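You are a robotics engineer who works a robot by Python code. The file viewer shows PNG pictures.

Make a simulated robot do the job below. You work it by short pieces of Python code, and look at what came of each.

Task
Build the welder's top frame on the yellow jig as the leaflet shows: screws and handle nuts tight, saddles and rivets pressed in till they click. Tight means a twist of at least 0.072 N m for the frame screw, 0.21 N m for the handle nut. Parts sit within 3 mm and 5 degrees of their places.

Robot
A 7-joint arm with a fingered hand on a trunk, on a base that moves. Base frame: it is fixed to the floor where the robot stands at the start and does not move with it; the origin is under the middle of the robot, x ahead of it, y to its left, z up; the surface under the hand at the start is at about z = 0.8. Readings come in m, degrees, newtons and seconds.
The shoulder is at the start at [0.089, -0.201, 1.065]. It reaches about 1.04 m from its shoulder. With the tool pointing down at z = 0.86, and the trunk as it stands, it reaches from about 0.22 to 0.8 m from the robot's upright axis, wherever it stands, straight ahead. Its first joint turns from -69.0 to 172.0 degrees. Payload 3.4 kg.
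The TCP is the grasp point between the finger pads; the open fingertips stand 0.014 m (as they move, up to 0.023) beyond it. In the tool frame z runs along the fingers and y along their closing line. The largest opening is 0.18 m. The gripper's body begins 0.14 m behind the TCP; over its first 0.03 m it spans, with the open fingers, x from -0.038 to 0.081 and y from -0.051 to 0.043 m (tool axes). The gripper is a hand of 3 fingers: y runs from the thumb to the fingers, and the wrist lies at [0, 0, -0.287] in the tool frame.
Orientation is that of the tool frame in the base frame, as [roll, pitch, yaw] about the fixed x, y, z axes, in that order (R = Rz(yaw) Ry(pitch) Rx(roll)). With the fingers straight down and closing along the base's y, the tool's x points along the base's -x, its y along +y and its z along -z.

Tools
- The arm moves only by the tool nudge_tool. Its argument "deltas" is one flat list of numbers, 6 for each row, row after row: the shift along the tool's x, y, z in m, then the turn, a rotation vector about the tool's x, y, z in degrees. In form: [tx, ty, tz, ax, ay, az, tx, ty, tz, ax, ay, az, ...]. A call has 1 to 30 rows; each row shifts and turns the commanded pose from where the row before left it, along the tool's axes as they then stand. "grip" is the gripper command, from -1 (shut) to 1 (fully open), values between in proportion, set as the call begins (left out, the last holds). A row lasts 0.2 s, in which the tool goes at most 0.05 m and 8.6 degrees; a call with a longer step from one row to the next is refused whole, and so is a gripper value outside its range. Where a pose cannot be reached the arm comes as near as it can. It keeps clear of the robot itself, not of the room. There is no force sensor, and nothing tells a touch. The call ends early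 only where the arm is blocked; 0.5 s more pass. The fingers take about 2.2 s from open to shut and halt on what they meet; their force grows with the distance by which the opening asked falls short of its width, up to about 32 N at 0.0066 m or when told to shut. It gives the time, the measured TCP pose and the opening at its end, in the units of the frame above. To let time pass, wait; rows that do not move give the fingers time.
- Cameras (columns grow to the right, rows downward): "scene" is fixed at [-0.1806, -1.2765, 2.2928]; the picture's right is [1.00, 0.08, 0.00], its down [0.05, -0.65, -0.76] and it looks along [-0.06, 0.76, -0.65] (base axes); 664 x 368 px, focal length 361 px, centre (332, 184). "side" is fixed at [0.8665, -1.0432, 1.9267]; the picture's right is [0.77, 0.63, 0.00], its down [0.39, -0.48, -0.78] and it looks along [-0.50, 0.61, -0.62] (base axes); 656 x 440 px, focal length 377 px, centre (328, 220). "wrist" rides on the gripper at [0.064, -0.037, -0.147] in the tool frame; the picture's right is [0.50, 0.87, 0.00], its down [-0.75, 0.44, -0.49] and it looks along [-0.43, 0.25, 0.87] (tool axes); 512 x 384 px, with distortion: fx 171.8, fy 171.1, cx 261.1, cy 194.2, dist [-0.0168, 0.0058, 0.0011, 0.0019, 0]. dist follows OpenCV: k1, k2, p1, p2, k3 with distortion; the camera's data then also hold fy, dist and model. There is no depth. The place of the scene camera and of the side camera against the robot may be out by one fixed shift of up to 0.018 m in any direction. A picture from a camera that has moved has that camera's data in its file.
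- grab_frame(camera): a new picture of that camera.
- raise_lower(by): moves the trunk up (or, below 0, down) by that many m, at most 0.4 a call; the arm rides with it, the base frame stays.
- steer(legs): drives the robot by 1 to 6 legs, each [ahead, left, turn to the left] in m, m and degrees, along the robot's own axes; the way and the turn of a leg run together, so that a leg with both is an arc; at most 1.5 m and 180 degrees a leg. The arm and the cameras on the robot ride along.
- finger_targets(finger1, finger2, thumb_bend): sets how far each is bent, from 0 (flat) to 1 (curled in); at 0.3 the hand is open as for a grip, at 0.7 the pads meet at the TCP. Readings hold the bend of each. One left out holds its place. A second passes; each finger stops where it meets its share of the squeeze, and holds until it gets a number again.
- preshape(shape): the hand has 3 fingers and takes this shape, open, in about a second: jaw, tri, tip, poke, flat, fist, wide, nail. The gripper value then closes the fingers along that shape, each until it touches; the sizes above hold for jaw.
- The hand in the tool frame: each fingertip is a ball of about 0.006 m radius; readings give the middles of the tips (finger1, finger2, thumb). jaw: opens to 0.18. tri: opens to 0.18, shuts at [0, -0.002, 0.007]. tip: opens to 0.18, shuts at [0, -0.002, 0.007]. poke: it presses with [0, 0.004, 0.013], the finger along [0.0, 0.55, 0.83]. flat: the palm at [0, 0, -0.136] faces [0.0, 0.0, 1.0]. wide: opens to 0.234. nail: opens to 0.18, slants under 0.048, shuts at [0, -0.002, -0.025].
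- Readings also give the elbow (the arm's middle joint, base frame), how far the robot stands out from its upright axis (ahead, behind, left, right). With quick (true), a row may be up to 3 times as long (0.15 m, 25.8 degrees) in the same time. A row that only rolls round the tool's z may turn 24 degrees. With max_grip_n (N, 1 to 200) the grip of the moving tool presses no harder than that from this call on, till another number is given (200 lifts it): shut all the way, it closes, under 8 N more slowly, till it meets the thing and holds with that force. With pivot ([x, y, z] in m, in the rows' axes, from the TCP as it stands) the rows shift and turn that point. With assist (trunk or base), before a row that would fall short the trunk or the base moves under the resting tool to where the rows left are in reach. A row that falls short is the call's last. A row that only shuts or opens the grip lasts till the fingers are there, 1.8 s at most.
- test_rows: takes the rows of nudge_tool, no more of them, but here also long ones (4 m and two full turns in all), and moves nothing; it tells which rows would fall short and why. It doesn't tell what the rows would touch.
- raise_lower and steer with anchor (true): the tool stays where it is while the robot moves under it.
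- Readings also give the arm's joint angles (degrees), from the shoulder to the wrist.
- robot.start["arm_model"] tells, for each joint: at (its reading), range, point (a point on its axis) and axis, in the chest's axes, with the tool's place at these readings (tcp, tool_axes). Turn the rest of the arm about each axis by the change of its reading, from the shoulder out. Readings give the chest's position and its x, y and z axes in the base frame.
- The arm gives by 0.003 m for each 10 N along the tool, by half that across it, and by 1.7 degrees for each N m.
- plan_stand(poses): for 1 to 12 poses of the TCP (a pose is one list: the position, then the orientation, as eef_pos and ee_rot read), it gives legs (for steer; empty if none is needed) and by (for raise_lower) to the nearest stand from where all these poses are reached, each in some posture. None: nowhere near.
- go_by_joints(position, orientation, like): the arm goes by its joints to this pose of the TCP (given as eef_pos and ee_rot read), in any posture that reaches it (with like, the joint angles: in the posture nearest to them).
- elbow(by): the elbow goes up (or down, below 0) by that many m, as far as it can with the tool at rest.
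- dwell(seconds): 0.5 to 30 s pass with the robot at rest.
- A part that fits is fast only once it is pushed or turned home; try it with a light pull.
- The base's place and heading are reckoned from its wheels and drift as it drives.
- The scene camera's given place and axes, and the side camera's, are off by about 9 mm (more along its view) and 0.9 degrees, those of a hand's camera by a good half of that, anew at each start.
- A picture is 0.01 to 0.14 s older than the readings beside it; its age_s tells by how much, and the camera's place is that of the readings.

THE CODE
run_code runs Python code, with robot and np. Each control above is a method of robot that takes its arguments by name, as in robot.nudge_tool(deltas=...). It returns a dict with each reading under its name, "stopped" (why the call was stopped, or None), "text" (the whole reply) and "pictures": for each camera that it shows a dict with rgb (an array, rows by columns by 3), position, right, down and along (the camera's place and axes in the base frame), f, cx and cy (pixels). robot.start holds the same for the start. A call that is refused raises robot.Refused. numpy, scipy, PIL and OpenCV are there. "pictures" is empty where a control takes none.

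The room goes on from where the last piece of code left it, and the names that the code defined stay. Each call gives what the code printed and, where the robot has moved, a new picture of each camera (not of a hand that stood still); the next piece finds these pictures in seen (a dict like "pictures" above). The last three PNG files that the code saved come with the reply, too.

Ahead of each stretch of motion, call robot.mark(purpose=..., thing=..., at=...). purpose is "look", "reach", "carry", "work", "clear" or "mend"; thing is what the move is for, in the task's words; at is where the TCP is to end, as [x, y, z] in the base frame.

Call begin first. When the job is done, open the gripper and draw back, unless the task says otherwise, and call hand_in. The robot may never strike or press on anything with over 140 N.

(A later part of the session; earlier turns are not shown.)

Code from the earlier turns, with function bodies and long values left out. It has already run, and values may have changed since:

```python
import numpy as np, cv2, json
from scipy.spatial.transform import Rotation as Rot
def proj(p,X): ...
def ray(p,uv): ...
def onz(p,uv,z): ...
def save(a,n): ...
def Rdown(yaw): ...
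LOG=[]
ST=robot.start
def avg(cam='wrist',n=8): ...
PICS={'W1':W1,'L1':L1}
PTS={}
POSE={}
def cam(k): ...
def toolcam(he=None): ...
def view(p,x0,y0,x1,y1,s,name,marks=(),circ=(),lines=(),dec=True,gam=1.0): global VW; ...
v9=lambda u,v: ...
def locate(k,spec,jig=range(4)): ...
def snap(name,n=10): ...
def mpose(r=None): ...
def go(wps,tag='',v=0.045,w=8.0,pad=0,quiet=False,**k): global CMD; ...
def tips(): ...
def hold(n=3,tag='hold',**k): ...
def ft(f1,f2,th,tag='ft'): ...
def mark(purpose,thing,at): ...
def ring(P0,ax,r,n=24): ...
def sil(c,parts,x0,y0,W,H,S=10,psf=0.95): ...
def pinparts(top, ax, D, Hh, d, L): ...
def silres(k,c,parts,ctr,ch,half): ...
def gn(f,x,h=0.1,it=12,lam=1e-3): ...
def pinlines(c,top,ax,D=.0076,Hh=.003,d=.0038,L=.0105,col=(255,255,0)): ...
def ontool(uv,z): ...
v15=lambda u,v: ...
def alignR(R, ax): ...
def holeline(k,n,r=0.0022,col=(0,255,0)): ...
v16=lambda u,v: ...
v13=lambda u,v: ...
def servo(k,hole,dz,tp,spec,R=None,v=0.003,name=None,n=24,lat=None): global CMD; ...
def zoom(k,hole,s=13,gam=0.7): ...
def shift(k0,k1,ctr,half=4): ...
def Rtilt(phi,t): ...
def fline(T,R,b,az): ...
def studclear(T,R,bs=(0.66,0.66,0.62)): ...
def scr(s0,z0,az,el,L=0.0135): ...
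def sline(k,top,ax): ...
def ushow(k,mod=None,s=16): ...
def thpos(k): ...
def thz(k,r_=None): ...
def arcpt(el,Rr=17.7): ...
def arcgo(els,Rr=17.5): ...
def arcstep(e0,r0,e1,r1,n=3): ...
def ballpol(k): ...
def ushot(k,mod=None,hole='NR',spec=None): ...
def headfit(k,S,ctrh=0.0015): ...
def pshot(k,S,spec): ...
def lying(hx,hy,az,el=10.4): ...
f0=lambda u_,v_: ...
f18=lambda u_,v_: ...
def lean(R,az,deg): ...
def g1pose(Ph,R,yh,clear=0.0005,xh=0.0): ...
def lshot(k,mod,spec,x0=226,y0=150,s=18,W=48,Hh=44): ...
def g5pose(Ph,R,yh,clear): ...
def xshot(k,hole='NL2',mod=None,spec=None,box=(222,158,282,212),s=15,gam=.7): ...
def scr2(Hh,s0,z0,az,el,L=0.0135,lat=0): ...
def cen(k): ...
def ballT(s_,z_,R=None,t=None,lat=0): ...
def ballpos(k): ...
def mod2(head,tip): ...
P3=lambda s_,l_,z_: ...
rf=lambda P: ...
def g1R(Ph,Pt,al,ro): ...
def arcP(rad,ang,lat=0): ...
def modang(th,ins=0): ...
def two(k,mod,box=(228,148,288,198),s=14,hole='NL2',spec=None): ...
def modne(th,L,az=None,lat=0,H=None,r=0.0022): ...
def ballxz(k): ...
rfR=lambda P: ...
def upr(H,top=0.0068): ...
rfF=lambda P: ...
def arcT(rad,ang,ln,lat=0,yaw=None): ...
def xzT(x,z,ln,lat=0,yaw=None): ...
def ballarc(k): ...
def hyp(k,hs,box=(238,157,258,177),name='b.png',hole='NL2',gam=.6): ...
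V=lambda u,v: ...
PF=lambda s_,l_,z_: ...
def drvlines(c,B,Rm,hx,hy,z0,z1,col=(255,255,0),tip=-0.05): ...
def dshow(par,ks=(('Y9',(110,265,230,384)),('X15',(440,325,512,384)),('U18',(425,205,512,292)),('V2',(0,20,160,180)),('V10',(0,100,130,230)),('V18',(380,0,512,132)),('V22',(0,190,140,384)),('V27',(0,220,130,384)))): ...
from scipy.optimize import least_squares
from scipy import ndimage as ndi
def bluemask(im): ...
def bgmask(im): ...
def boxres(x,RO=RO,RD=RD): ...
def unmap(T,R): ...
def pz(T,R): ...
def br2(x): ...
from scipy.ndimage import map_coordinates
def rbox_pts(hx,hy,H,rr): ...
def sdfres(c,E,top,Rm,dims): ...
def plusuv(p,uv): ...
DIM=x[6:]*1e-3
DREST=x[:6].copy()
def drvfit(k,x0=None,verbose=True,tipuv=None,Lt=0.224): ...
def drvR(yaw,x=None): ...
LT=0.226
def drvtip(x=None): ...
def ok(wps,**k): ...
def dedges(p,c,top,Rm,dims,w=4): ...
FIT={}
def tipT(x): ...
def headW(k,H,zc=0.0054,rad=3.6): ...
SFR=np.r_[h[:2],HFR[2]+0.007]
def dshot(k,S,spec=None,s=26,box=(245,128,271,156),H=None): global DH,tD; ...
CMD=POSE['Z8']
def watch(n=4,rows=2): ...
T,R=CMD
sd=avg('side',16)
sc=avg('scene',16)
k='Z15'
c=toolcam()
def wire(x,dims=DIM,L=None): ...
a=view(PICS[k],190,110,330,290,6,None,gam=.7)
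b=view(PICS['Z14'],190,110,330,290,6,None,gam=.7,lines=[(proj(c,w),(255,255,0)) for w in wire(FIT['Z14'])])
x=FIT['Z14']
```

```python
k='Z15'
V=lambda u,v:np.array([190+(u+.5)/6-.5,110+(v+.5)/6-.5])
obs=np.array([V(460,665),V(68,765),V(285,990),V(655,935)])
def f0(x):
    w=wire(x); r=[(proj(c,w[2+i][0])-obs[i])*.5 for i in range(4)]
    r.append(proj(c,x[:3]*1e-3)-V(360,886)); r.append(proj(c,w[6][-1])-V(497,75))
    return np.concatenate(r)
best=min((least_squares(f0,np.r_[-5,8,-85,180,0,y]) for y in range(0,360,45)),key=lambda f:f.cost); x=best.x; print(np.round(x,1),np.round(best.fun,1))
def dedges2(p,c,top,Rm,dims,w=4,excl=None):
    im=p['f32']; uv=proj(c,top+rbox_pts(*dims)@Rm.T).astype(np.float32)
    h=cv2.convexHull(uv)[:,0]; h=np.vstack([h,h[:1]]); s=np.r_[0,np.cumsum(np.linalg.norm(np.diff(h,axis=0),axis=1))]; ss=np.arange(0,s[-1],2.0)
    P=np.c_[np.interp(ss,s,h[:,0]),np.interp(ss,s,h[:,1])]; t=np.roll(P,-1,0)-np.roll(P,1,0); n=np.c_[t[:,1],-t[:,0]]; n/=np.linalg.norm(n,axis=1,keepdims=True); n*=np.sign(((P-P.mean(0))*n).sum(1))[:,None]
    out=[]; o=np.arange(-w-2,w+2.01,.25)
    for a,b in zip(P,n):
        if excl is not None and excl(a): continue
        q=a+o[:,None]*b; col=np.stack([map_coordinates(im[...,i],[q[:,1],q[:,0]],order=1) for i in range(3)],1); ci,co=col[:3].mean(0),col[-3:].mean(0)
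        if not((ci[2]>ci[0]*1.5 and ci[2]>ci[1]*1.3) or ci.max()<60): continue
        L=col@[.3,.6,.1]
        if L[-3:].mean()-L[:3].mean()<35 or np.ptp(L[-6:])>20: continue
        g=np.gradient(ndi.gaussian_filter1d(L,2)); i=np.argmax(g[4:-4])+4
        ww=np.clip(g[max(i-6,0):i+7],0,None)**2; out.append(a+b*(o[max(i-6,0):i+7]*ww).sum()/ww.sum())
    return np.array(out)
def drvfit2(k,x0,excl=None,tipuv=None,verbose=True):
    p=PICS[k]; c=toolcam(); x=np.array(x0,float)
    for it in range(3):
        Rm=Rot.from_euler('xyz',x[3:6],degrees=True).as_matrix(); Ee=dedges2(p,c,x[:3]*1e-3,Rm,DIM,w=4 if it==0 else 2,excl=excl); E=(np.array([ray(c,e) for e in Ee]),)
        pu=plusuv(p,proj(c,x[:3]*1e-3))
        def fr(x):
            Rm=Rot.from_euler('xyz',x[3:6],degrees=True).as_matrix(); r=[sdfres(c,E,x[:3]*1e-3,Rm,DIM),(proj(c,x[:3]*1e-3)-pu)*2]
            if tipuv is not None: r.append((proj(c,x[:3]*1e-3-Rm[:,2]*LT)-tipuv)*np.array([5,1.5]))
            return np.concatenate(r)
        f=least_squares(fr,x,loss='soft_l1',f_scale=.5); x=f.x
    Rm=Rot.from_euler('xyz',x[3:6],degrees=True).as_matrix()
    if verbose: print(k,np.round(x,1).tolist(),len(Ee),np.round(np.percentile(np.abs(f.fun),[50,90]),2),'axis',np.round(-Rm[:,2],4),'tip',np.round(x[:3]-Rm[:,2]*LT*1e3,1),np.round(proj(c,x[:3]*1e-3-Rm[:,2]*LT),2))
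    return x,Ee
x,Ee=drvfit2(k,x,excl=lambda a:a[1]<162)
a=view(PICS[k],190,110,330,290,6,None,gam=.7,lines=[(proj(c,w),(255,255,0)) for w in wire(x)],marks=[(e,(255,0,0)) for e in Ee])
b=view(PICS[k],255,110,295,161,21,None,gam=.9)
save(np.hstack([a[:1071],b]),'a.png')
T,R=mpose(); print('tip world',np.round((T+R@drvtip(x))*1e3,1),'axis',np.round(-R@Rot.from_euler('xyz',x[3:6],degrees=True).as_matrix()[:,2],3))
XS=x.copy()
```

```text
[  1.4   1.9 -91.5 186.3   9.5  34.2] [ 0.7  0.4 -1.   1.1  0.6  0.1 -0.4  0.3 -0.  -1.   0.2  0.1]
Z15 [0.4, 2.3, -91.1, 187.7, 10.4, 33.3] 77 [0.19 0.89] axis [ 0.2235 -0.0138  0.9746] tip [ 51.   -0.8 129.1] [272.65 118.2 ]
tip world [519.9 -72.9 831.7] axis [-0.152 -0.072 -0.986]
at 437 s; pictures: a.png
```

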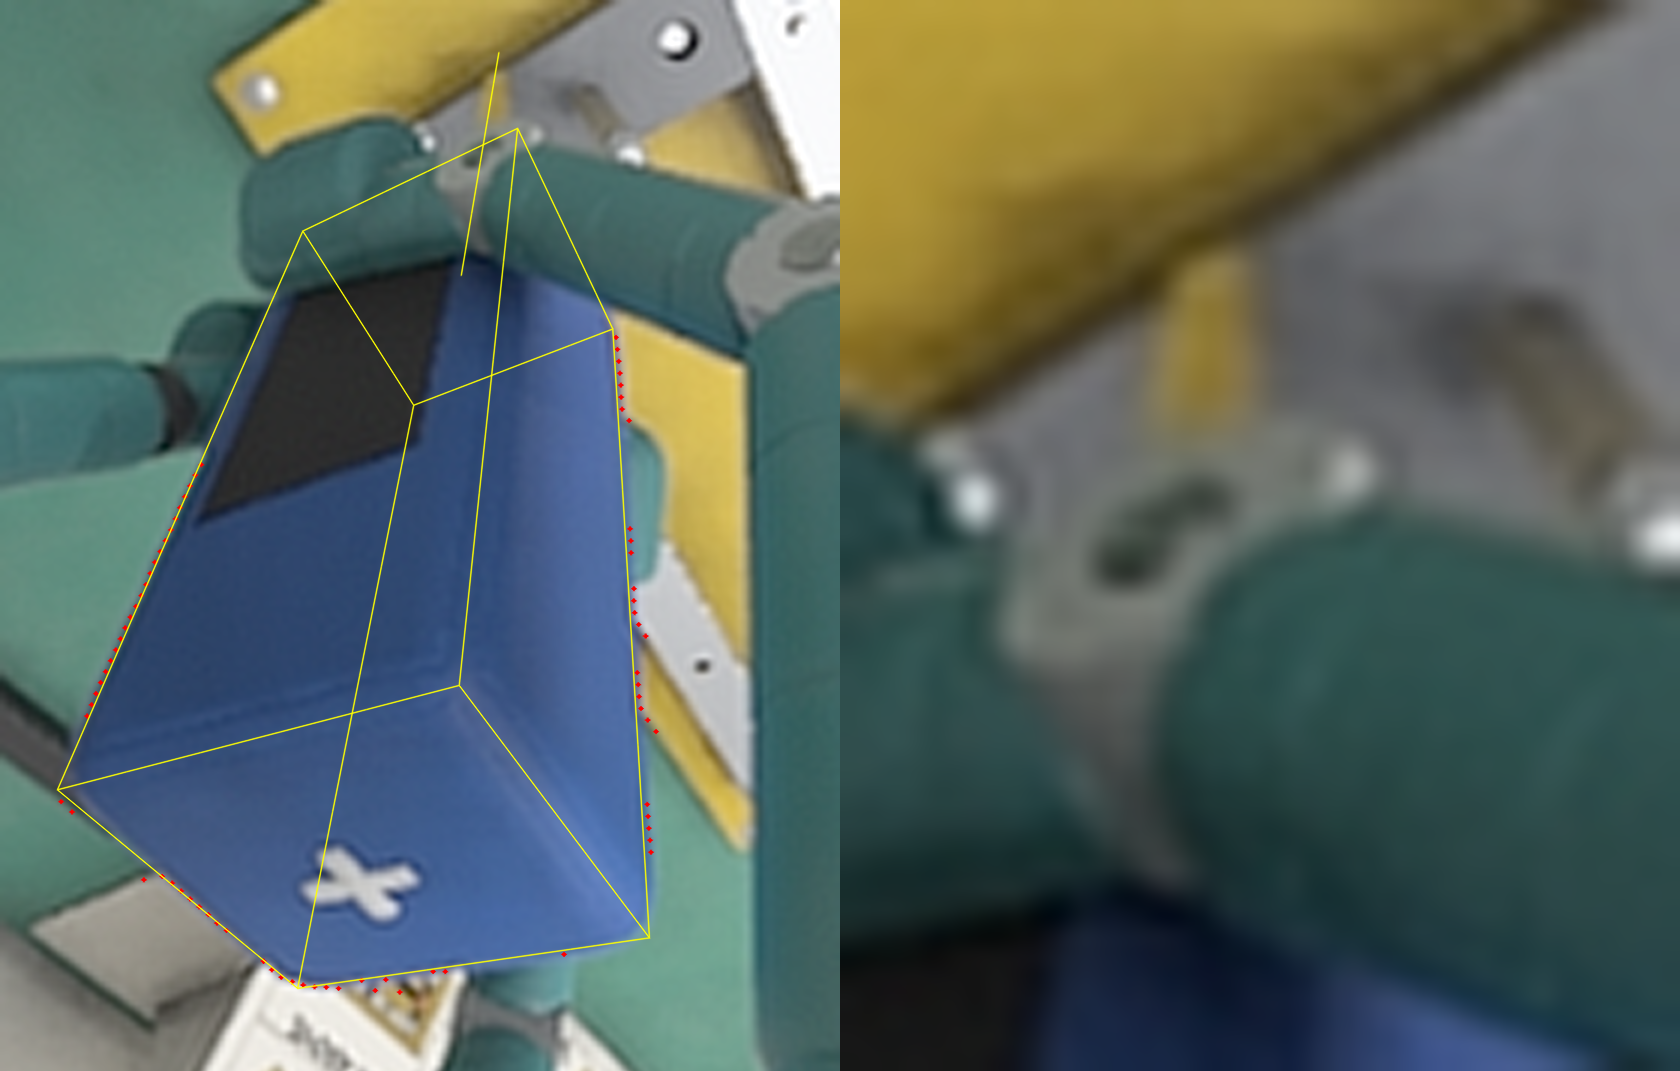

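```python
def rl(r):
    t=np.array(r['fingertips'])*1e3; d=np.array([[.866,.5],[-.866,.5],[0,-1]]); l=np.array([[.5,-.866],[.5,.866],[-1,0]])
    return np.round((t[:,:2]*d).sum(1),1).tolist(),np.round((t[:,:2]*l).sum(1),1).tolist(),np.round(t[:,2],1).tolist()
for tag,r in LOG[-42:]:
    print(tag,r['time'],r['gripper_width'],r['bend'],*rl(r),r['eef_pos'][2],r['ee_rot'])
```

```text
Y24 364.2 0.0233 [0.63, 0.68, 0.63] [21.6, 10.6, 21.8] [0.1, 2.7, 0.3] [6.9, 6.1, 6.8] 0.8513 [-180.0, 0.1, -83.9]
ft 365.5 0.0136 [0.67, 0.7, 0.64] [12.9, 5.5, 20.4] [0.5, 0.3, 0.6] [7.7, 7.1, 7.5] 0.8511 [-180.0, 0.2, -83.9]
hold 366.1 0.0097 [0.69, 0.7, 0.64] [7.6, 6.8, 20.4] [-0.4, -0.1, 0.6] [7.0, 6.9, 7.5] 0.8511 [-180.0, 0.2, -83.9]
Y25 368.2 0.0088 [0.7, 0.7, 0.64] [6.4, 6.8, 20.4] [0.7, -0.1, 0.6] [7.0, 6.9, 7.5] 0.847 [-165.9, -0.1, -66.3]
Y26 370.5 0.0079 [0.7, 0.7, 0.64] [5.3, 5.8, 20.4] [0.8, -1.1, 0.6] [6.2, 5.5, 7.5] 0.85 [-172.3, 0.0, -69.2]
Y27 371.7 0.0081 [0.7, 0.7, 0.64] [5.3, 5.8, 20.4] [0.8, -1.1, 0.6] [6.2, 5.5, 7.5] 0.8503 [-176.5, 0.0, -68.9]
Y28 373.0 0.0097 [0.69, 0.7, 0.64] [7.7, 5.9, 20.4] [0.2, 1.6, 0.6] [7.5, 6.4, 7.5] 0.8496 [179.6, 0.1, -69.2]
Y29 374.7 0.0092 [0.69, 0.7, 0.64] [7.4, 5.9, 20.4] [0.7, 1.6, 0.6] [7.7, 6.4, 7.5] 0.8456 [180.0, 0.2, -84.0]
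ft 376.0 0.0029 [0.69, 0.69, 0.68] [7.5, 7.7, 12.9] [-0.3, 1.0, 0.6] [7.8, 7.6, 8.1] 0.846 [180.0, 0.2, -84.0]
hold 376.8 0.0027 [0.7, 0.7, 0.68] [7.5, 6.7, 12.9] [-0.3, -0.5, 0.6] [7.8, 7.6, 8.1] 0.8458 [180.0, 0.2, -84.0]
Y30 377.8 0.0021 [0.7, 0.7, 0.68] [6.1, 6.7, 12.9] [0.4, -0.5, 0.6] [7.7, 7.6, 8.1] 0.8446 [179.9, -0.3, -84.0]
ft 378.8 0.0147 [0.66, 0.66, 0.64] [14.6, 14.6, 19.4] [0.3, -0.8, -0.2] [7.2, 7.0, 7.1] 0.8444 [179.9, -0.3, -84.0]
Z0 384.4 0.0612 [0.57, 0.57, 0.56] [36.4, 37.9, 36.3] [0.2, 1.0, 0.3] [7.4, 6.9, 6.7] 1.0485 [175.3, 5.3, 120.6]
Z1 386.4 0.0687 [0.55, 0.55, 0.55] [41.1, 40.5, 40.6] [0.5, 0.4, -0.4] [6.9, 6.9, 6.9] 0.9727 [175.6, 5.5, 120.6]
Z2 387.5 0.0687 [0.55, 0.55, 0.55] [41.1, 40.5, 40.6] [0.5, 0.4, -0.4] [6.9, 6.9, 6.9] 0.9428 [175.3, 4.9, 120.5]
grip 389.9 0.0435 [0.62, 0.58, 0.62] [24.7, 32.6, 20.7] [-0.2, 1.0, -0.1] [6.0, 7.2, 5.6] 0.9398 [175.1, 4.7, 120.5]
hold 390.6 0.0436 [0.62, 0.58, 0.62] [26.4, 32.6, 20.7] [-0.7, 1.0, -0.1] [5.8, 7.2, 5.6] 0.9398 [175.2, 4.7, 120.5]
Z4 393.6 0.044 [0.62, 0.58, 0.62] [25.9, 34.4, 20.2] [-1.0, 0.4, -0.1] [5.4, 6.8, 5.2] 1.0188 [175.5, 4.9, 120.7]
Z5 395.8 0.0432 [0.62, 0.58, 0.62] [25.9, 34.4, 20.2] [-1.0, 0.4, -0.1] [5.4, 6.8, 5.2] 1.0329 [175.7, 4.0, 162.2]
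raise 398.4 0.0424 [0.62, 0.58, 0.62] [25.9, 34.4, 21.3] [-1.0, 0.4, 0.3] [5.4, 6.8, 5.6] 1.0305 [175.6, 3.8, 162.3]
Z7 401.5 0.0423 [0.62, 0.58, 0.62] [25.9, 34.4, 21.3] [-1.0, 0.4, 0.3] [5.4, 6.8, 5.6] 1.0024 [176.8, 3.4, -145.2]
Z8 403.2 0.0422 [0.62, 0.58, 0.62] [25.9, 34.4, 21.3] [-1.0, 0.4, 0.3] [5.4, 6.8, 5.6] 0.9827 [177.3, 3.1, -145.2]
Z9 404.8 0.042 [0.62, 0.58, 0.62] [25.9, 33.0, 21.3] [-1.0, 1.9, 0.3] [5.4, 7.1, 5.6] 0.9786 [177.3, 3.1, -145.2]
Z10 406.5 0.0415 [0.62, 0.58, 0.62] [25.9, 33.0, 21.3] [-1.0, 1.9, 0.3] [5.4, 7.1, 5.6] 0.9748 [177.3, 3.1, -145.2]
Z11 408.5 0.0415 [0.62, 0.58, 0.62] [25.9, 33.0, 21.3] [-1.0, 1.9, 0.3] [5.4, 7.1, 5.6] 0.9729 [177.3, 3.2, -145.2]
Z12 409.8 0.0422 [0.62, 0.58, 0.62] [25.9, 33.4, 19.5] [-1.0, 2.8, 0.0] [5.4, 6.5, 5.3] 0.9724 [177.5, 3.2, -145.2]
w 410.8 0.0422 [0.62, 0.58, 0.62] [25.9, 34.5, 19.5] [-1.0, 2.5, 0.0] [5.4, 6.9, 5.3] 0.9723 [177.5, 3.2, -145.2]
w 411.9 0.0424 [0.62, 0.58, 0.62] [25.9, 34.5, 19.5] [-1.0, 2.5, 0.0] [5.4, 6.9, 5.3] 0.972 [177.5, 3.2, -145.2]
w 413.0 0.0424 [0.62, 0.58, 0.62] [25.9, 34.5, 19.5] [-1.0, 2.5, 0.0] [5.4, 6.9, 5.3] 0.9712 [177.5, 3.2, -145.2]
Z13 418.0 0.0425 [0.62, 0.58, 0.62] [24.4, 34.3, 19.5] [-1.7, 1.0, 0.0] [5.9, 6.5, 5.3] 0.9699 [177.5, 3.2, -145.2]
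w 419.3 0.0425 [0.62, 0.58, 0.62] [24.4, 34.3, 19.5] [-1.7, 1.0, 0.0] [5.9, 6.5, 5.3] 0.9694 [177.5, 3.3, -145.2]
w 420.6 0.042 [0.62, 0.58, 0.62] [24.8, 34.3, 19.5] [-1.8, 1.0, 0.0] [5.6, 6.5, 5.3] 0.9691 [177.5, 3.1, -145.2]
Z14 427.2 0.0426 [0.62, 0.58, 0.62] [24.6, 34.9, 20.2] [-2.2, 1.8, 0.4] [6.3, 6.1, 5.3] 0.9674 [177.5, 3.1, -145.2]
w 428.4 0.0426 [0.62, 0.58, 0.62] [24.5, 34.9, 20.2] [-1.2, 1.8, 0.4] [5.6, 6.1, 5.3] 0.9674 [177.6, 3.1, -145.2]
w 429.7 0.0425 [0.62, 0.58, 0.62] [24.5, 34.9, 20.2] [-1.2, 1.8, 0.4] [5.6, 6.1, 5.3] 0.9674 [177.6, 3.0, -145.2]
w 430.9 0.0425 [0.62, 0.58, 0.62] [24.5, 34.9, 20.2] [-1.2, 1.8, 0.4] [5.6, 6.1, 5.3] 0.9674 [177.4, 3.0, -145.2]
p 431.8 0.0425 [0.62, 0.58, 0.62] [24.5, 33.8, 20.2] [-1.2, 3.2, 0.4] [5.6, 6.1, 5.3] 0.9669 [177.5, 3.1, -145.1]
w 432.9 0.0427 [0.62, 0.59, 0.62] [26.3, 31.4, 20.2] [3.7, 8.2, 0.4] [5.9, 4.2, 5.3] 0.9667 [177.6, 3.2, -144.7]
w 434.0 0.043 [0.63, 0.57, 0.62] [22.9, 35.2, 20.2] [-2.9, 0.4, 0.4] [5.8, 5.9, 5.3] 0.9665 [177.8, 3.3, -145.1]
w 435.0 0.0438 [0.66, 0.56, 0.62] [18.2, 38.5, 18.6] [-12.9, -13.1, -0.1] [4.0, 6.8, 4.4] 0.9641 [177.8, 3.1, -145.2]
w 436.1 0.0342 [0.63, 0.71, 0.62] [22.6, 5.3, 17.9] [30.3, 31.6, -0.3] [2.0, -3.2, 3.5] 0.9616 [178.4, 3.3, -145.4]
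w 437.3 0.0281 [0.72, 0.73, 0.64] [3.8, -1.2, 11.3] [33.4, 33.1, 0.4] [-5.6, -4.7, 2.6] 0.9634 [177.6, 3.3, -145.4]
at 437 s; pictures: none, as the robot has not moved
```

```python
ims=[view(PICS[k],130,60,400,330,3,None,gam=.8) for k in ['Z0','Z1','Z2','Z4']]
save(np.vstack([np.hstack(ims[:2]),np.hstack(ims[2:])]),'a.png')
save(np.vstack([np.hstack([view(PICS[k],0,0,512,384,1.6,None,gam=.8) for k in ks]) for ks in (['Z0','Z5'],['Z6','Z7'])]),'b.png')
print([k for k in ['Z0','Z1','Z2','Z3','Z4','Z5','Z6','Z7'] if k in POSE])
print({k:np.round(v*1e3,1).tolist() for k,v in PTS.items()})
```

```text
['Z0', 'Z7']
{'A0': [571.4, 315.1, 817.7], 'A1': [578.5, 340.0, 817.7], 'A3': [600.2, 415.2, 817.7], 'B0': [427.8, 322.0, 817.7], 'R0': [606.4, 266.1, 810.4], 'R1': [608.3, 255.2, 810.5], 'Astud': [585.6, 364.7, 880.1], 'N0': [469.5, 506.8, 819.6], 'N1': [405.8, 498.1, 820.3], 'S0': [485.0, 305.0, 835.4], 'PLf': [500.7, 223.2, 821.6], 'PLn': [449.1, 217.7, 821.6], 'JLf': [544.2, 272.6, 809.7], 'JLn': [378.4, 255.0, 810.1], 'lf712_380': [745.6, 340.1, 925.0], 'lf868_610': [707.3, 275.8, 845.9], 'lf628_558': [708.1, 369.9, 864.9], 'lf368_580': [693.6, 468.7, 858.9], 'lf330_520': [703.9, 484.2, 878.9], 'lf535_292': [755.3, 409.2, 954.8], 'lf860_505': [726.7, 280.8, 882.6], 'lf240_605': [685.5, 521.0, 848.4], 'lf232_200': [761.6, 524.7, 985.7], 'lf885_355': [756.4, 273.4, 933.6], 'lf1022_392': [754.4, 219.7, 920.9], 'lf1052_290': [776.0, 209.8, 955.0], 'lf838_288': [768.1, 292.8, 955.9], 'lf897_130': [798.3, 272.7, 1008.8], 'lf508_612': [692.6, 414.6, 847.7], 'lf535_520': [711.8, 405.8, 878.4], 'lf1040_610': [711.4, 209.0, 848.6], 'lf85_110': [772.5, 579.7, 1015.3], 'lf1015_505': [731.9, 220.3, 883.0], 'B1': [420.4, 346.9, 817.7], 'B2': [405.3, 396.8, 817.7], 'B3': [398.1, 421.8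, 817.7], 'R2': [610.3, 244.3, 810.6], 'JcLn': [370.0, 262.8, 809.6], 'JcLf': [554.0, 282.2, 809.7], 'JcRn': [409.4, -115.0, 809.6], 'JcRf': [593.4, -95.9, 809.7], 'PRn': [477.6, -54.9, 821.6], 'PRf': [529.3, -49.4, 821.6], 'Q0': [658.3, -25.7, 810.6], 'Q1': [656.4, -14.7, 810.6], 'Q2': [654.5, -3.9, 810.5], 'Q4': [621.8, 179.2, 810.5], 'S1': [359.2, 530.2, 836.1], 'Tc': [300.6, 580.9, 803.8], 'LfBL': [647.4, 598.7, 806.2], 'C0': [452.1, -58.5, 827.8], 'C1': [478.8, -53.8, 828.3], 'Cstud': [503.5, -52.4, 889.8], 'Q3': [632.3, 120.2, 810.5], 'Q5': [642.9, 61.0, 810.5], 'C3': [555.6, -46.3, 827.8], 'C2': [529.7, -49.5, 827.8], 'U0': [686.2, 154.6, 811.1], 'U1': [687.3, 143.7, 810.9], 'U2': [688.4, 132.8, 811.0], 'U3': [695.0, 67.2, 810.6], 'U4': [701.0, 7.4, 810.9], 'U5': [707.1, -52.5, 810.9], 'U6': [713.7, -117.8, 811.0], 'U7': [714.8, -128.8, 810.9], 'U8': [716.1, -139.8, 811.0], 'D3': [526.3, 226.7, 827.8], 'D0': [422.6, 215.0, 827.8], 'Dstud': [473.8, 220.5, 890.0], 'Dfo': [524.6, 237.5, 832.0], 'Dfi': [526.9, 215.3, 832.0], 'Dno': [420.6, 226.5, 832.0], 'Dni': [422.4, 204.2, 832.0], 'H0': [789.2, 134.6, 814.5], 'Cno': [453.9, -69.1, 833.7], 'Cni': [451.3, -47.4, 833.7], 'Cfo': [557.1, -57.3, 833.2], 'Cfi': [554.5, -35.3, 833.3], 'D2': [500.3, 223.5, 827.8], 'D1': [448.3, 218.5, 827.5], 'Fr': [546.9, 30.5, 830.3], 'Fm': [540.4, 90.2, 830.3], 'Fl': [533.9, 149.9, 830.3], 'NR': [452.0, -58.2, 830.1], 'Nr': [444.1, 18.3, 830.5], 'Nm': [437.3, 78.4, 830.3], 'Nl': [430.9, 138.1, 830.3], 'NL': [422.5, 214.4, 830.2], 'h0': [566.1, -343.8, 809.9], 'h1': [522.2, -348.4, 809.9], 'h2': [478.6, -353.0, 809.8], 'h3': [561.4, -300.0, 809.9], 'h4': [517.7, -304.6, 809.9], 'h5': [474.1, -309.3, 809.9], 'h6': [600.6, -251.7, 810.0], 'h7': [556.9, -256.3, 810.0], 'h8': [513.2, -260.9,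 810.1], 's0': [414.0, -231.1, 813.9], 's1': [436.0, -368.6, 812.6], 's2': [739.8, -192.0, 814.0], 's3': [698.8, -315.1, 813.1], 'h9': [469.5, -265.5, 810.0], 'FR': [555.3, -46.0, 830.3], 'FL': [525.4, 226.4, 830.3], 'Nm2': [437.8, 77.4, 830.2], 'Nr2': [444.4, 17.8, 830.3], 'NL2': [422.5, 213.2, 830.2], 'Nl2': [431.0, 136.8, 830.4], 'NR2': [452.1, -58.8, 830.2], 'FL2': [527.3, 225.8, 830.3], 'Fm2': [541.5, 89.1, 830.1], 'Fl2': [535.5, 148.8, 830.0]}
at 437 s; pictures: a.png, b.png
```

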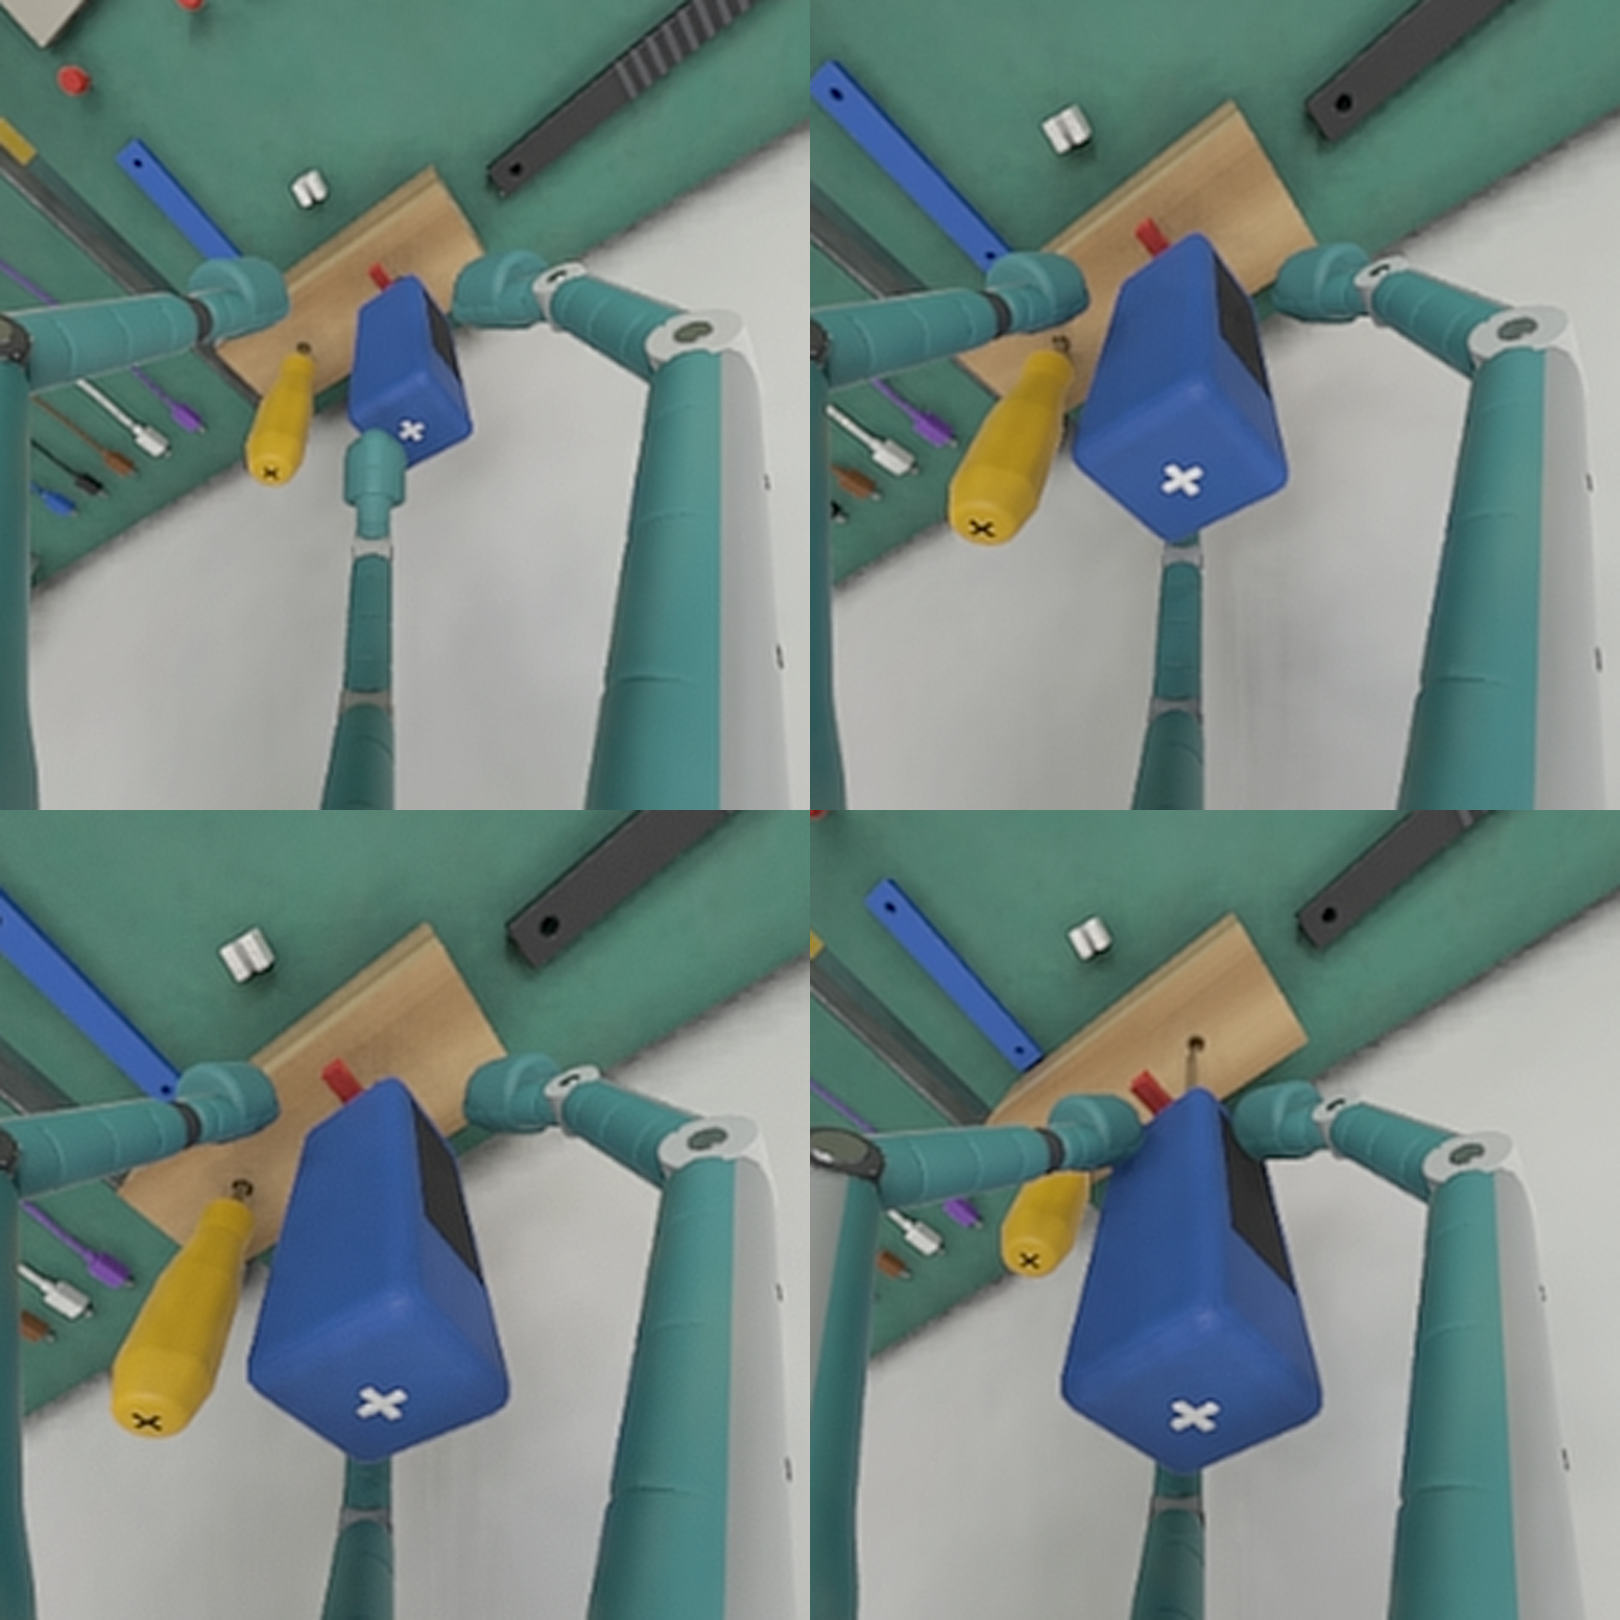

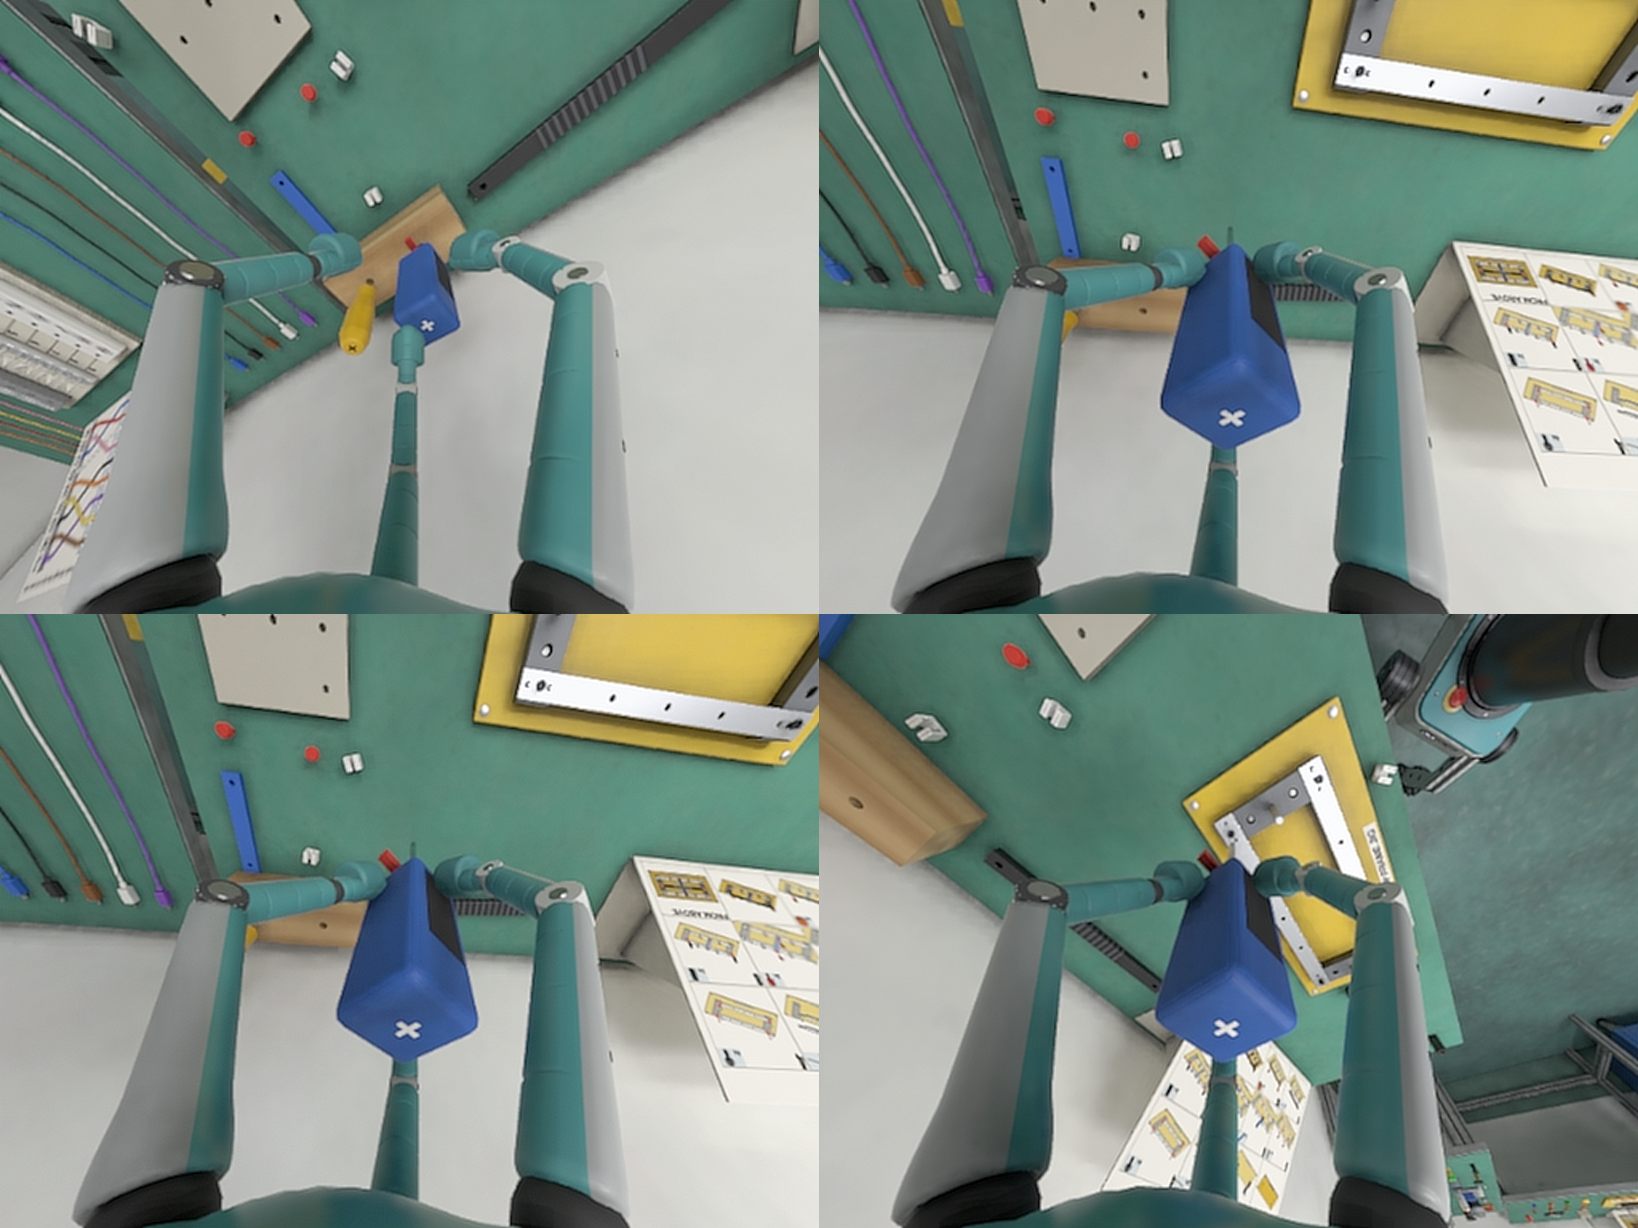

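```python
V=lambda u,v:np.array([130+(u+.5)/3-.5,60+(v+.5)/3-.5])
Rb=Rot.from_euler('xyz',DREST[3:6],degrees=True).as_matrix(); top=DREST[:3]*1e-3
def plane(c,uv,p0,n):
    d=ray(c,uv); o=c['position']; return o+d*((p0-o)@n)/(d@n)
for k,uv in [('Z0',(374,266)),('Z1',(333,222)),('Z2',(332,257))]:
    P=plane(cam(k),V(*uv),top,Rb[:,1]); print(k,'slider end in body',np.round(Rb.T@(P-top)*1e3,1))
def tri2(obs):
    A=np.zeros((3,3)); b=np.zeros(3)
    for k,uv in obs:
        c=cam(k); d=ray(c,np.array(uv,float)); d=d/np.linalg.norm(d); M=np.eye(3)-np.outer(d,d); A+=M; b+=M@c['position']
    P=np.linalg.solve(A,b); return P,[np.round(proj(cam(k),P)-uv,1).tolist() for k,uv in obs]
P,res=tri2([('Z0',V(270,472)),('Z1',V(171,527)),('Z2',V(147,612)),('Z4',V(219,451))]); print('yellow top',np.round(P*1e3,1),res); YT=P
c=cam('Z2'); print('yellow width',np.linalg.norm(ray(c,V(112,570))/np.linalg.norm(ray(c,V(112,570)))-ray(c,V(215,590))/np.linalg.norm(ray(c,V(215,590))))*np.linalg.norm(P-[0,0,.02]-c['position'])*1e3)
P,res=tri2([('Z0',V(374,266)),('Z1',V(333,222)),('Z2',V(332,257))]); print('slider',np.round(Rb.T@(P-top)*1e3,1),res)
for k,uvs in [('Z0',[(800,132),(600,228),(240,458),(60,570)]),('Z2',[(800,90),(600,200),(60,568)])]:
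    print(k,[np.round(onz(cam(k),V(*uv),0.8013)[:2]*1e3).tolist() for uv in uvs])
save(np.hstack([view(PICS['Z4'],230,120,280,175,14,None),view(PICS['Z2'],225,125,275,180,14,None)]),'a.png')
```

```text
Z0 slider end in body [ -29.6   -0.  -122.4]
Z1 slider end in body [ -29.4   -0.  -122. ]
Z2 slider end in body [ -28.9    0.  -118.1]
yellow top [ 864.4 -320.5  995.4] [[0.3, 0.7], [-0.3, 0.1], [0.0, -0.6], [-0.1, -0.5]]
yellow width 32.51968983567045
slider [ -29.2   -0.2 -121.4] [[0.1, 0.5], [-0.0, 0.4], [-0.1, -1.2]]
Z0 [[919.0, 48.0], [916.0, -92.0], [964.0, -476.0], [997.0, -782.0]]
Z2 [[895.0, -22.0], [898.0, -122.0], [967.0, -621.0]]
at 437 s; pictures: a.png
```

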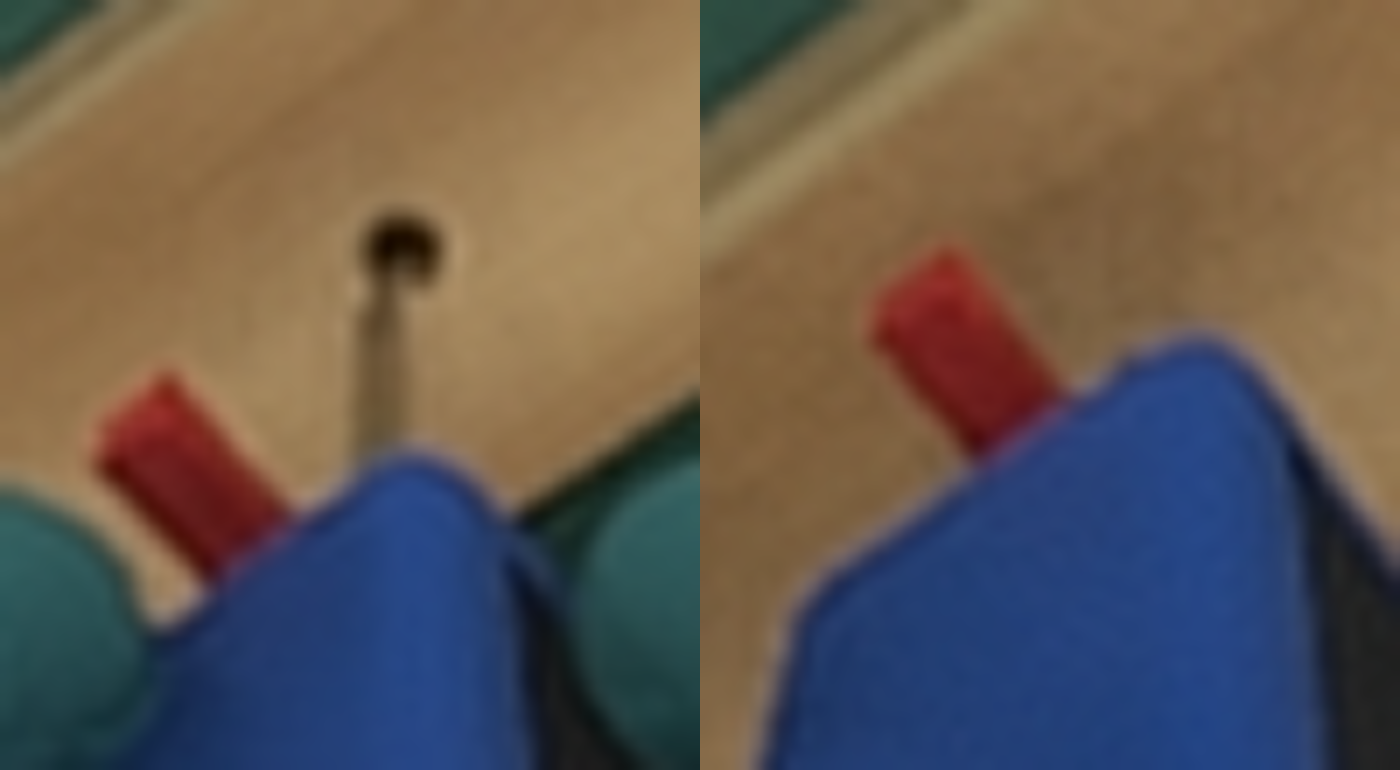

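```python
DH=XS.copy()
def clr(T,R,bs):
    S=np.linspace([.8635,-.319,.885],[.864,-.3205,.981],30); n=np.array([np.cos(np.radians(5.8)),np.sin(np.radians(5.8)),0]); o=[]
    L=[fline(T,R,b,az) for b,az in zip(bs,(30,150,270))]
    y=[round(np.linalg.norm(l[:,None]-S[None],axis=2).min()*1e3-16-11,1) for l in L]
    w=[round(((np.array([.940,-.232,0])-l)@n).min()*1e3-11,1) for l in L]+[round((np.array([.940,-.232,0])-(T+R@[.064,-.037,-.147]))@n*1e3-25,1)]
    return np.array(y),np.array(w)
for ph in range(60,280,15):
    print(ph,*clr(np.array([.853,-.2324,.943]),Rdown(ph),(.565,)*3))
T,R=CMD
Rn=drvR(212); tD=drvtip(DH); Th=np.array([.8531,-.2324,.895])-Rn@tD
wps=[(T+[0,0,.08],R),(Th+[-.05,0,.015],Rn),(Th,Rn),(Th-[0,0,.092],Rn)]
print(ok(wps),np.round(Th*1e3,1),clr(Th-[0,0,.092],Rn,(.48,.6,.56)))
mark('mend','cordless driver',T+[0,0,.04])
go([(T+[0,0,.04],R)],'Z16',v=0.008)
k='Z16'; snap(k,16); x,Ee=drvfit2(k,DH,excl=lambda a:a[1]<162); print(rl(ST))
save(np.hstack([view(PICS[k],190,100,330,290,5,None,gam=.7,lines=[(proj(toolcam(),w),(255,255,0)) for w in wire(x)]),view(PICS[k],255,105,295,143,25,None,gam=.9)]),'a.png')
```

```text
60 [80.6  2.1 86.7] [ 13.   79.3 105.1  54.2]
75 [87.   2.5 80.1] [ 22.4  64.6 109.6  73.5]
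90 [92.1 13.3 72.3] [ 35.4  47.4 111.7  91.9]
105 [95.5 28.3 63.5] [ 51.2  32.2 111.5 108.4]
120 [97.2 43.6 54.1] [ 68.7  19.9 108.7 121.6]
135 [97.1 54.7 42.8] [ 81.4  11.4 103.7 130.7]
150 [95.3 64.  27.5] [ 90.5   7.3  96.8 135.1]
165 [91.8 72.8 12.6] [ 98.6   7.8  88.5 134.6]
180 [86.7 80.6  2.1] [105.1  13.   79.3 129. ]
195 [80.1 87.   2.5] [109.6  22.4  64.6 118.9]
210 [72.3 92.1 13.3] [111.7  35.4  47.4 104.8]
225 [63.5 95.5 28.3] [111.5  51.2  32.2  87.8]
240 [54.1 97.2 43.6] [108.7  68.7  19.9  69. ]
255 [42.8 97.1 54.7] [103.7  81.4  11.4  49.7]
270 [27.5 95.3 64. ] [96.8 90.5  7.3 31.3]
True [ 871.3 -222.3 1032.2] (array([80.2, 98.2, 22.4]), array([109.2,  34.7,  35.4, 110.6]))
t 438.9 pos [ 558.5  -51.  1003.5] w 0.0279 q [ 144   86 -128  106  -83   97  117] err [0.3 1.3 0.5] [-0.    0.02 -0.21]
Z16 [1.4, 2.1, -91.3, 187.5, 10.1, 35.0] 84 [0.14 0.39] axis [ 0.2169 -0.0076  0.9762] tip [ 50.4   0.3 129.4] [273.09 118.95]
([3.8, -1.2, 11.3], [33.4, 33.1, 0.4], [-5.6, -4.7, 2.6])
at 439 s; pictures: scene, wrist, side, a.png
```

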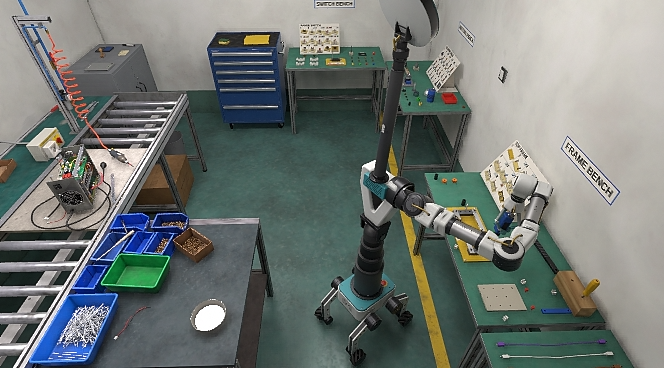

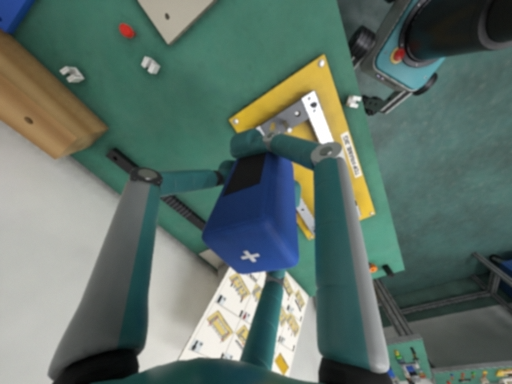

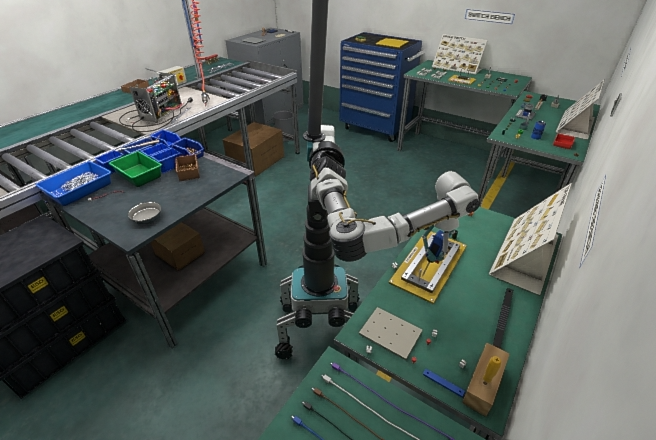

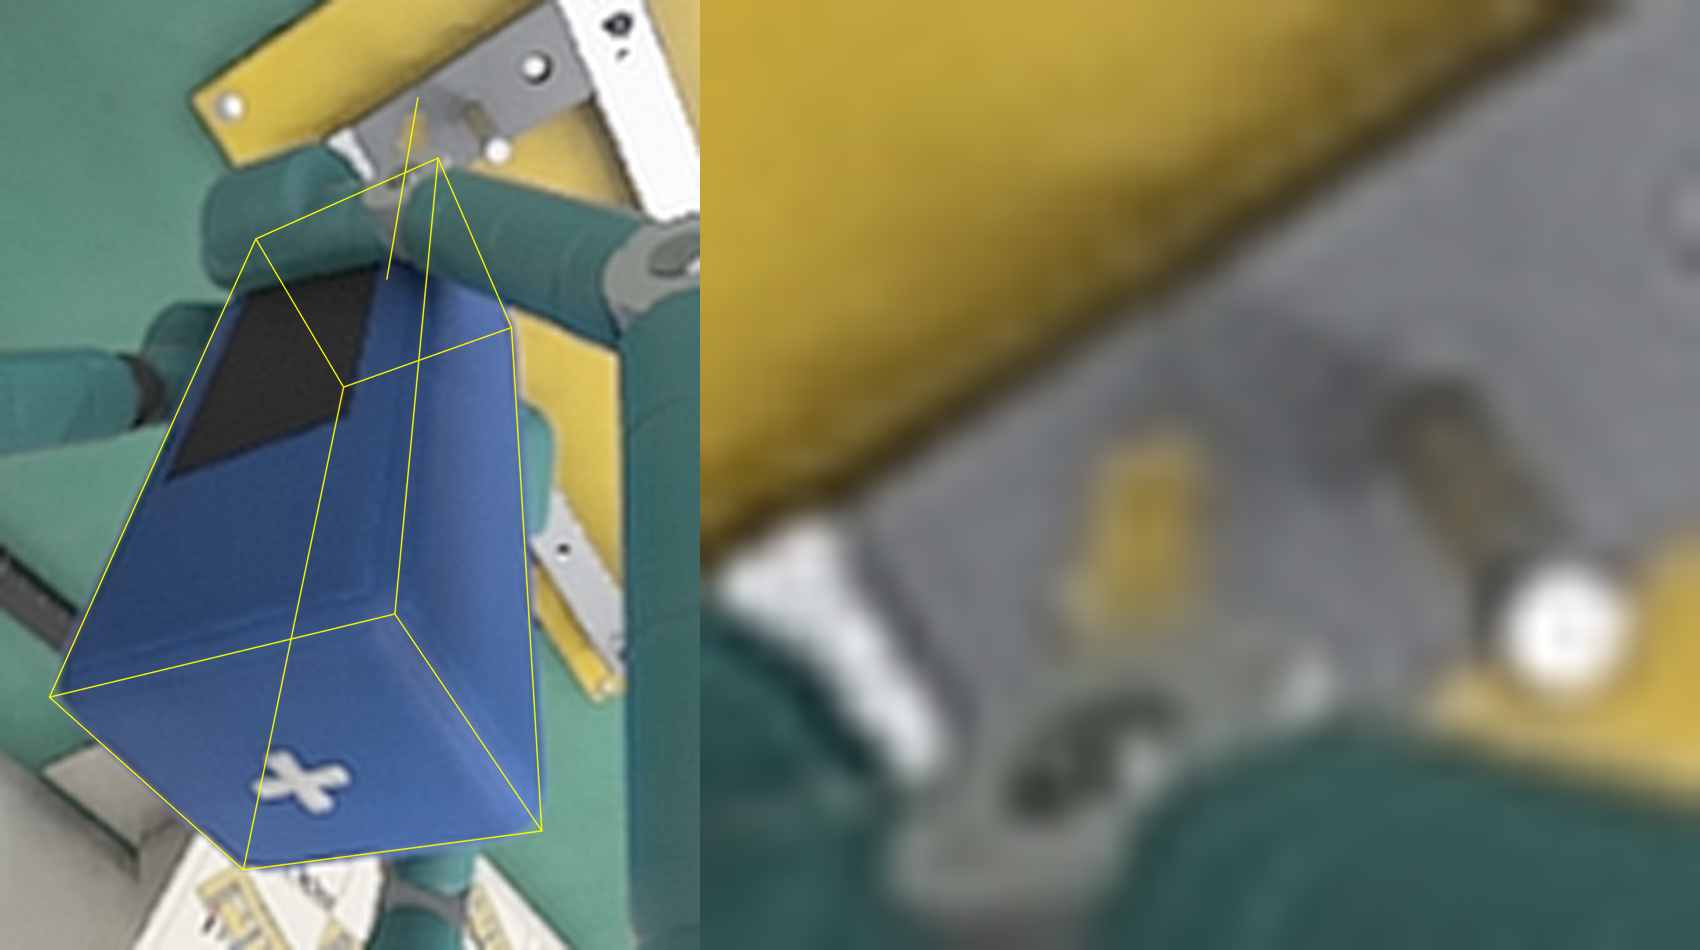

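```python
x,Ee=drvfit2('Z16',DH,excl=lambda a:a[1]<162,tipuv=np.array([272.9,121.2])); DH=x.copy()
T,R=CMD
Rn=drvR(212); tD=drvtip(DH); Th=np.array([.8531,-.2324,.890])-Rn@tD
wps=[(T+[0.005,0,.04],R,.015),(Th+[-.04,0.02,.02],Rn,.03,3),(Th,Rn,.012)]
assert ok(wps)
mark('mend','cordless driver',Th)
go(wps,'Z17',pad=1)
k='Z17'; snap(k,24); x,Ee=drvfit2(k,DH,excl=lambda a:a[1]<162); print(rl(ST))
B0=np.array([.8531,-.2324,.871])
save(np.hstack([view(PICS[k],190,100,330,290,5,None,gam=.7,lines=[(proj(toolcam(),w),(255,255,0)) for w in wire(x)]),view(PICS[k],255,105,295,143,25,None,gam=.9,marks=[(proj(cam(k),B0),(0,255,0)),(proj(cam(k),B0+[0,0,.019]),(0,0,255)),(proj(toolcam(),tD),(255,0,0))])]),'a.png')
```

```text
Z16 [1.6, 1.9, -91.2, 186.7, 9.7, 34.4] 83 [0.14 0.48] axis [ 2.044e-01 -9.000e-04  9.789e-01] tip [ 47.8   1.7 130. ] [272.93 120.96]
t 444.5 pos [ 869.8 -223.7 1027.9] w 0.0277 q [ 124   69 -122   32  -76   86   60] err [-1.4 -0.5  0.8] [-0.12 -0.28 -0.13]
Z17 [-0.0, 2.4, -90.7, 187.6, 10.7, 34.5] 100 [0.1  0.24] axis [ 0.2272 -0.0048  0.9738] tip [ 51.3   1.3 129.4] [273.97 118.73]
([3.8, -1.2, 10.7], [33.4, 33.1, -0.3], [-5.6, -4.7, 1.6])
at 444 s; pictures: scene, wrist, side, a.png
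```

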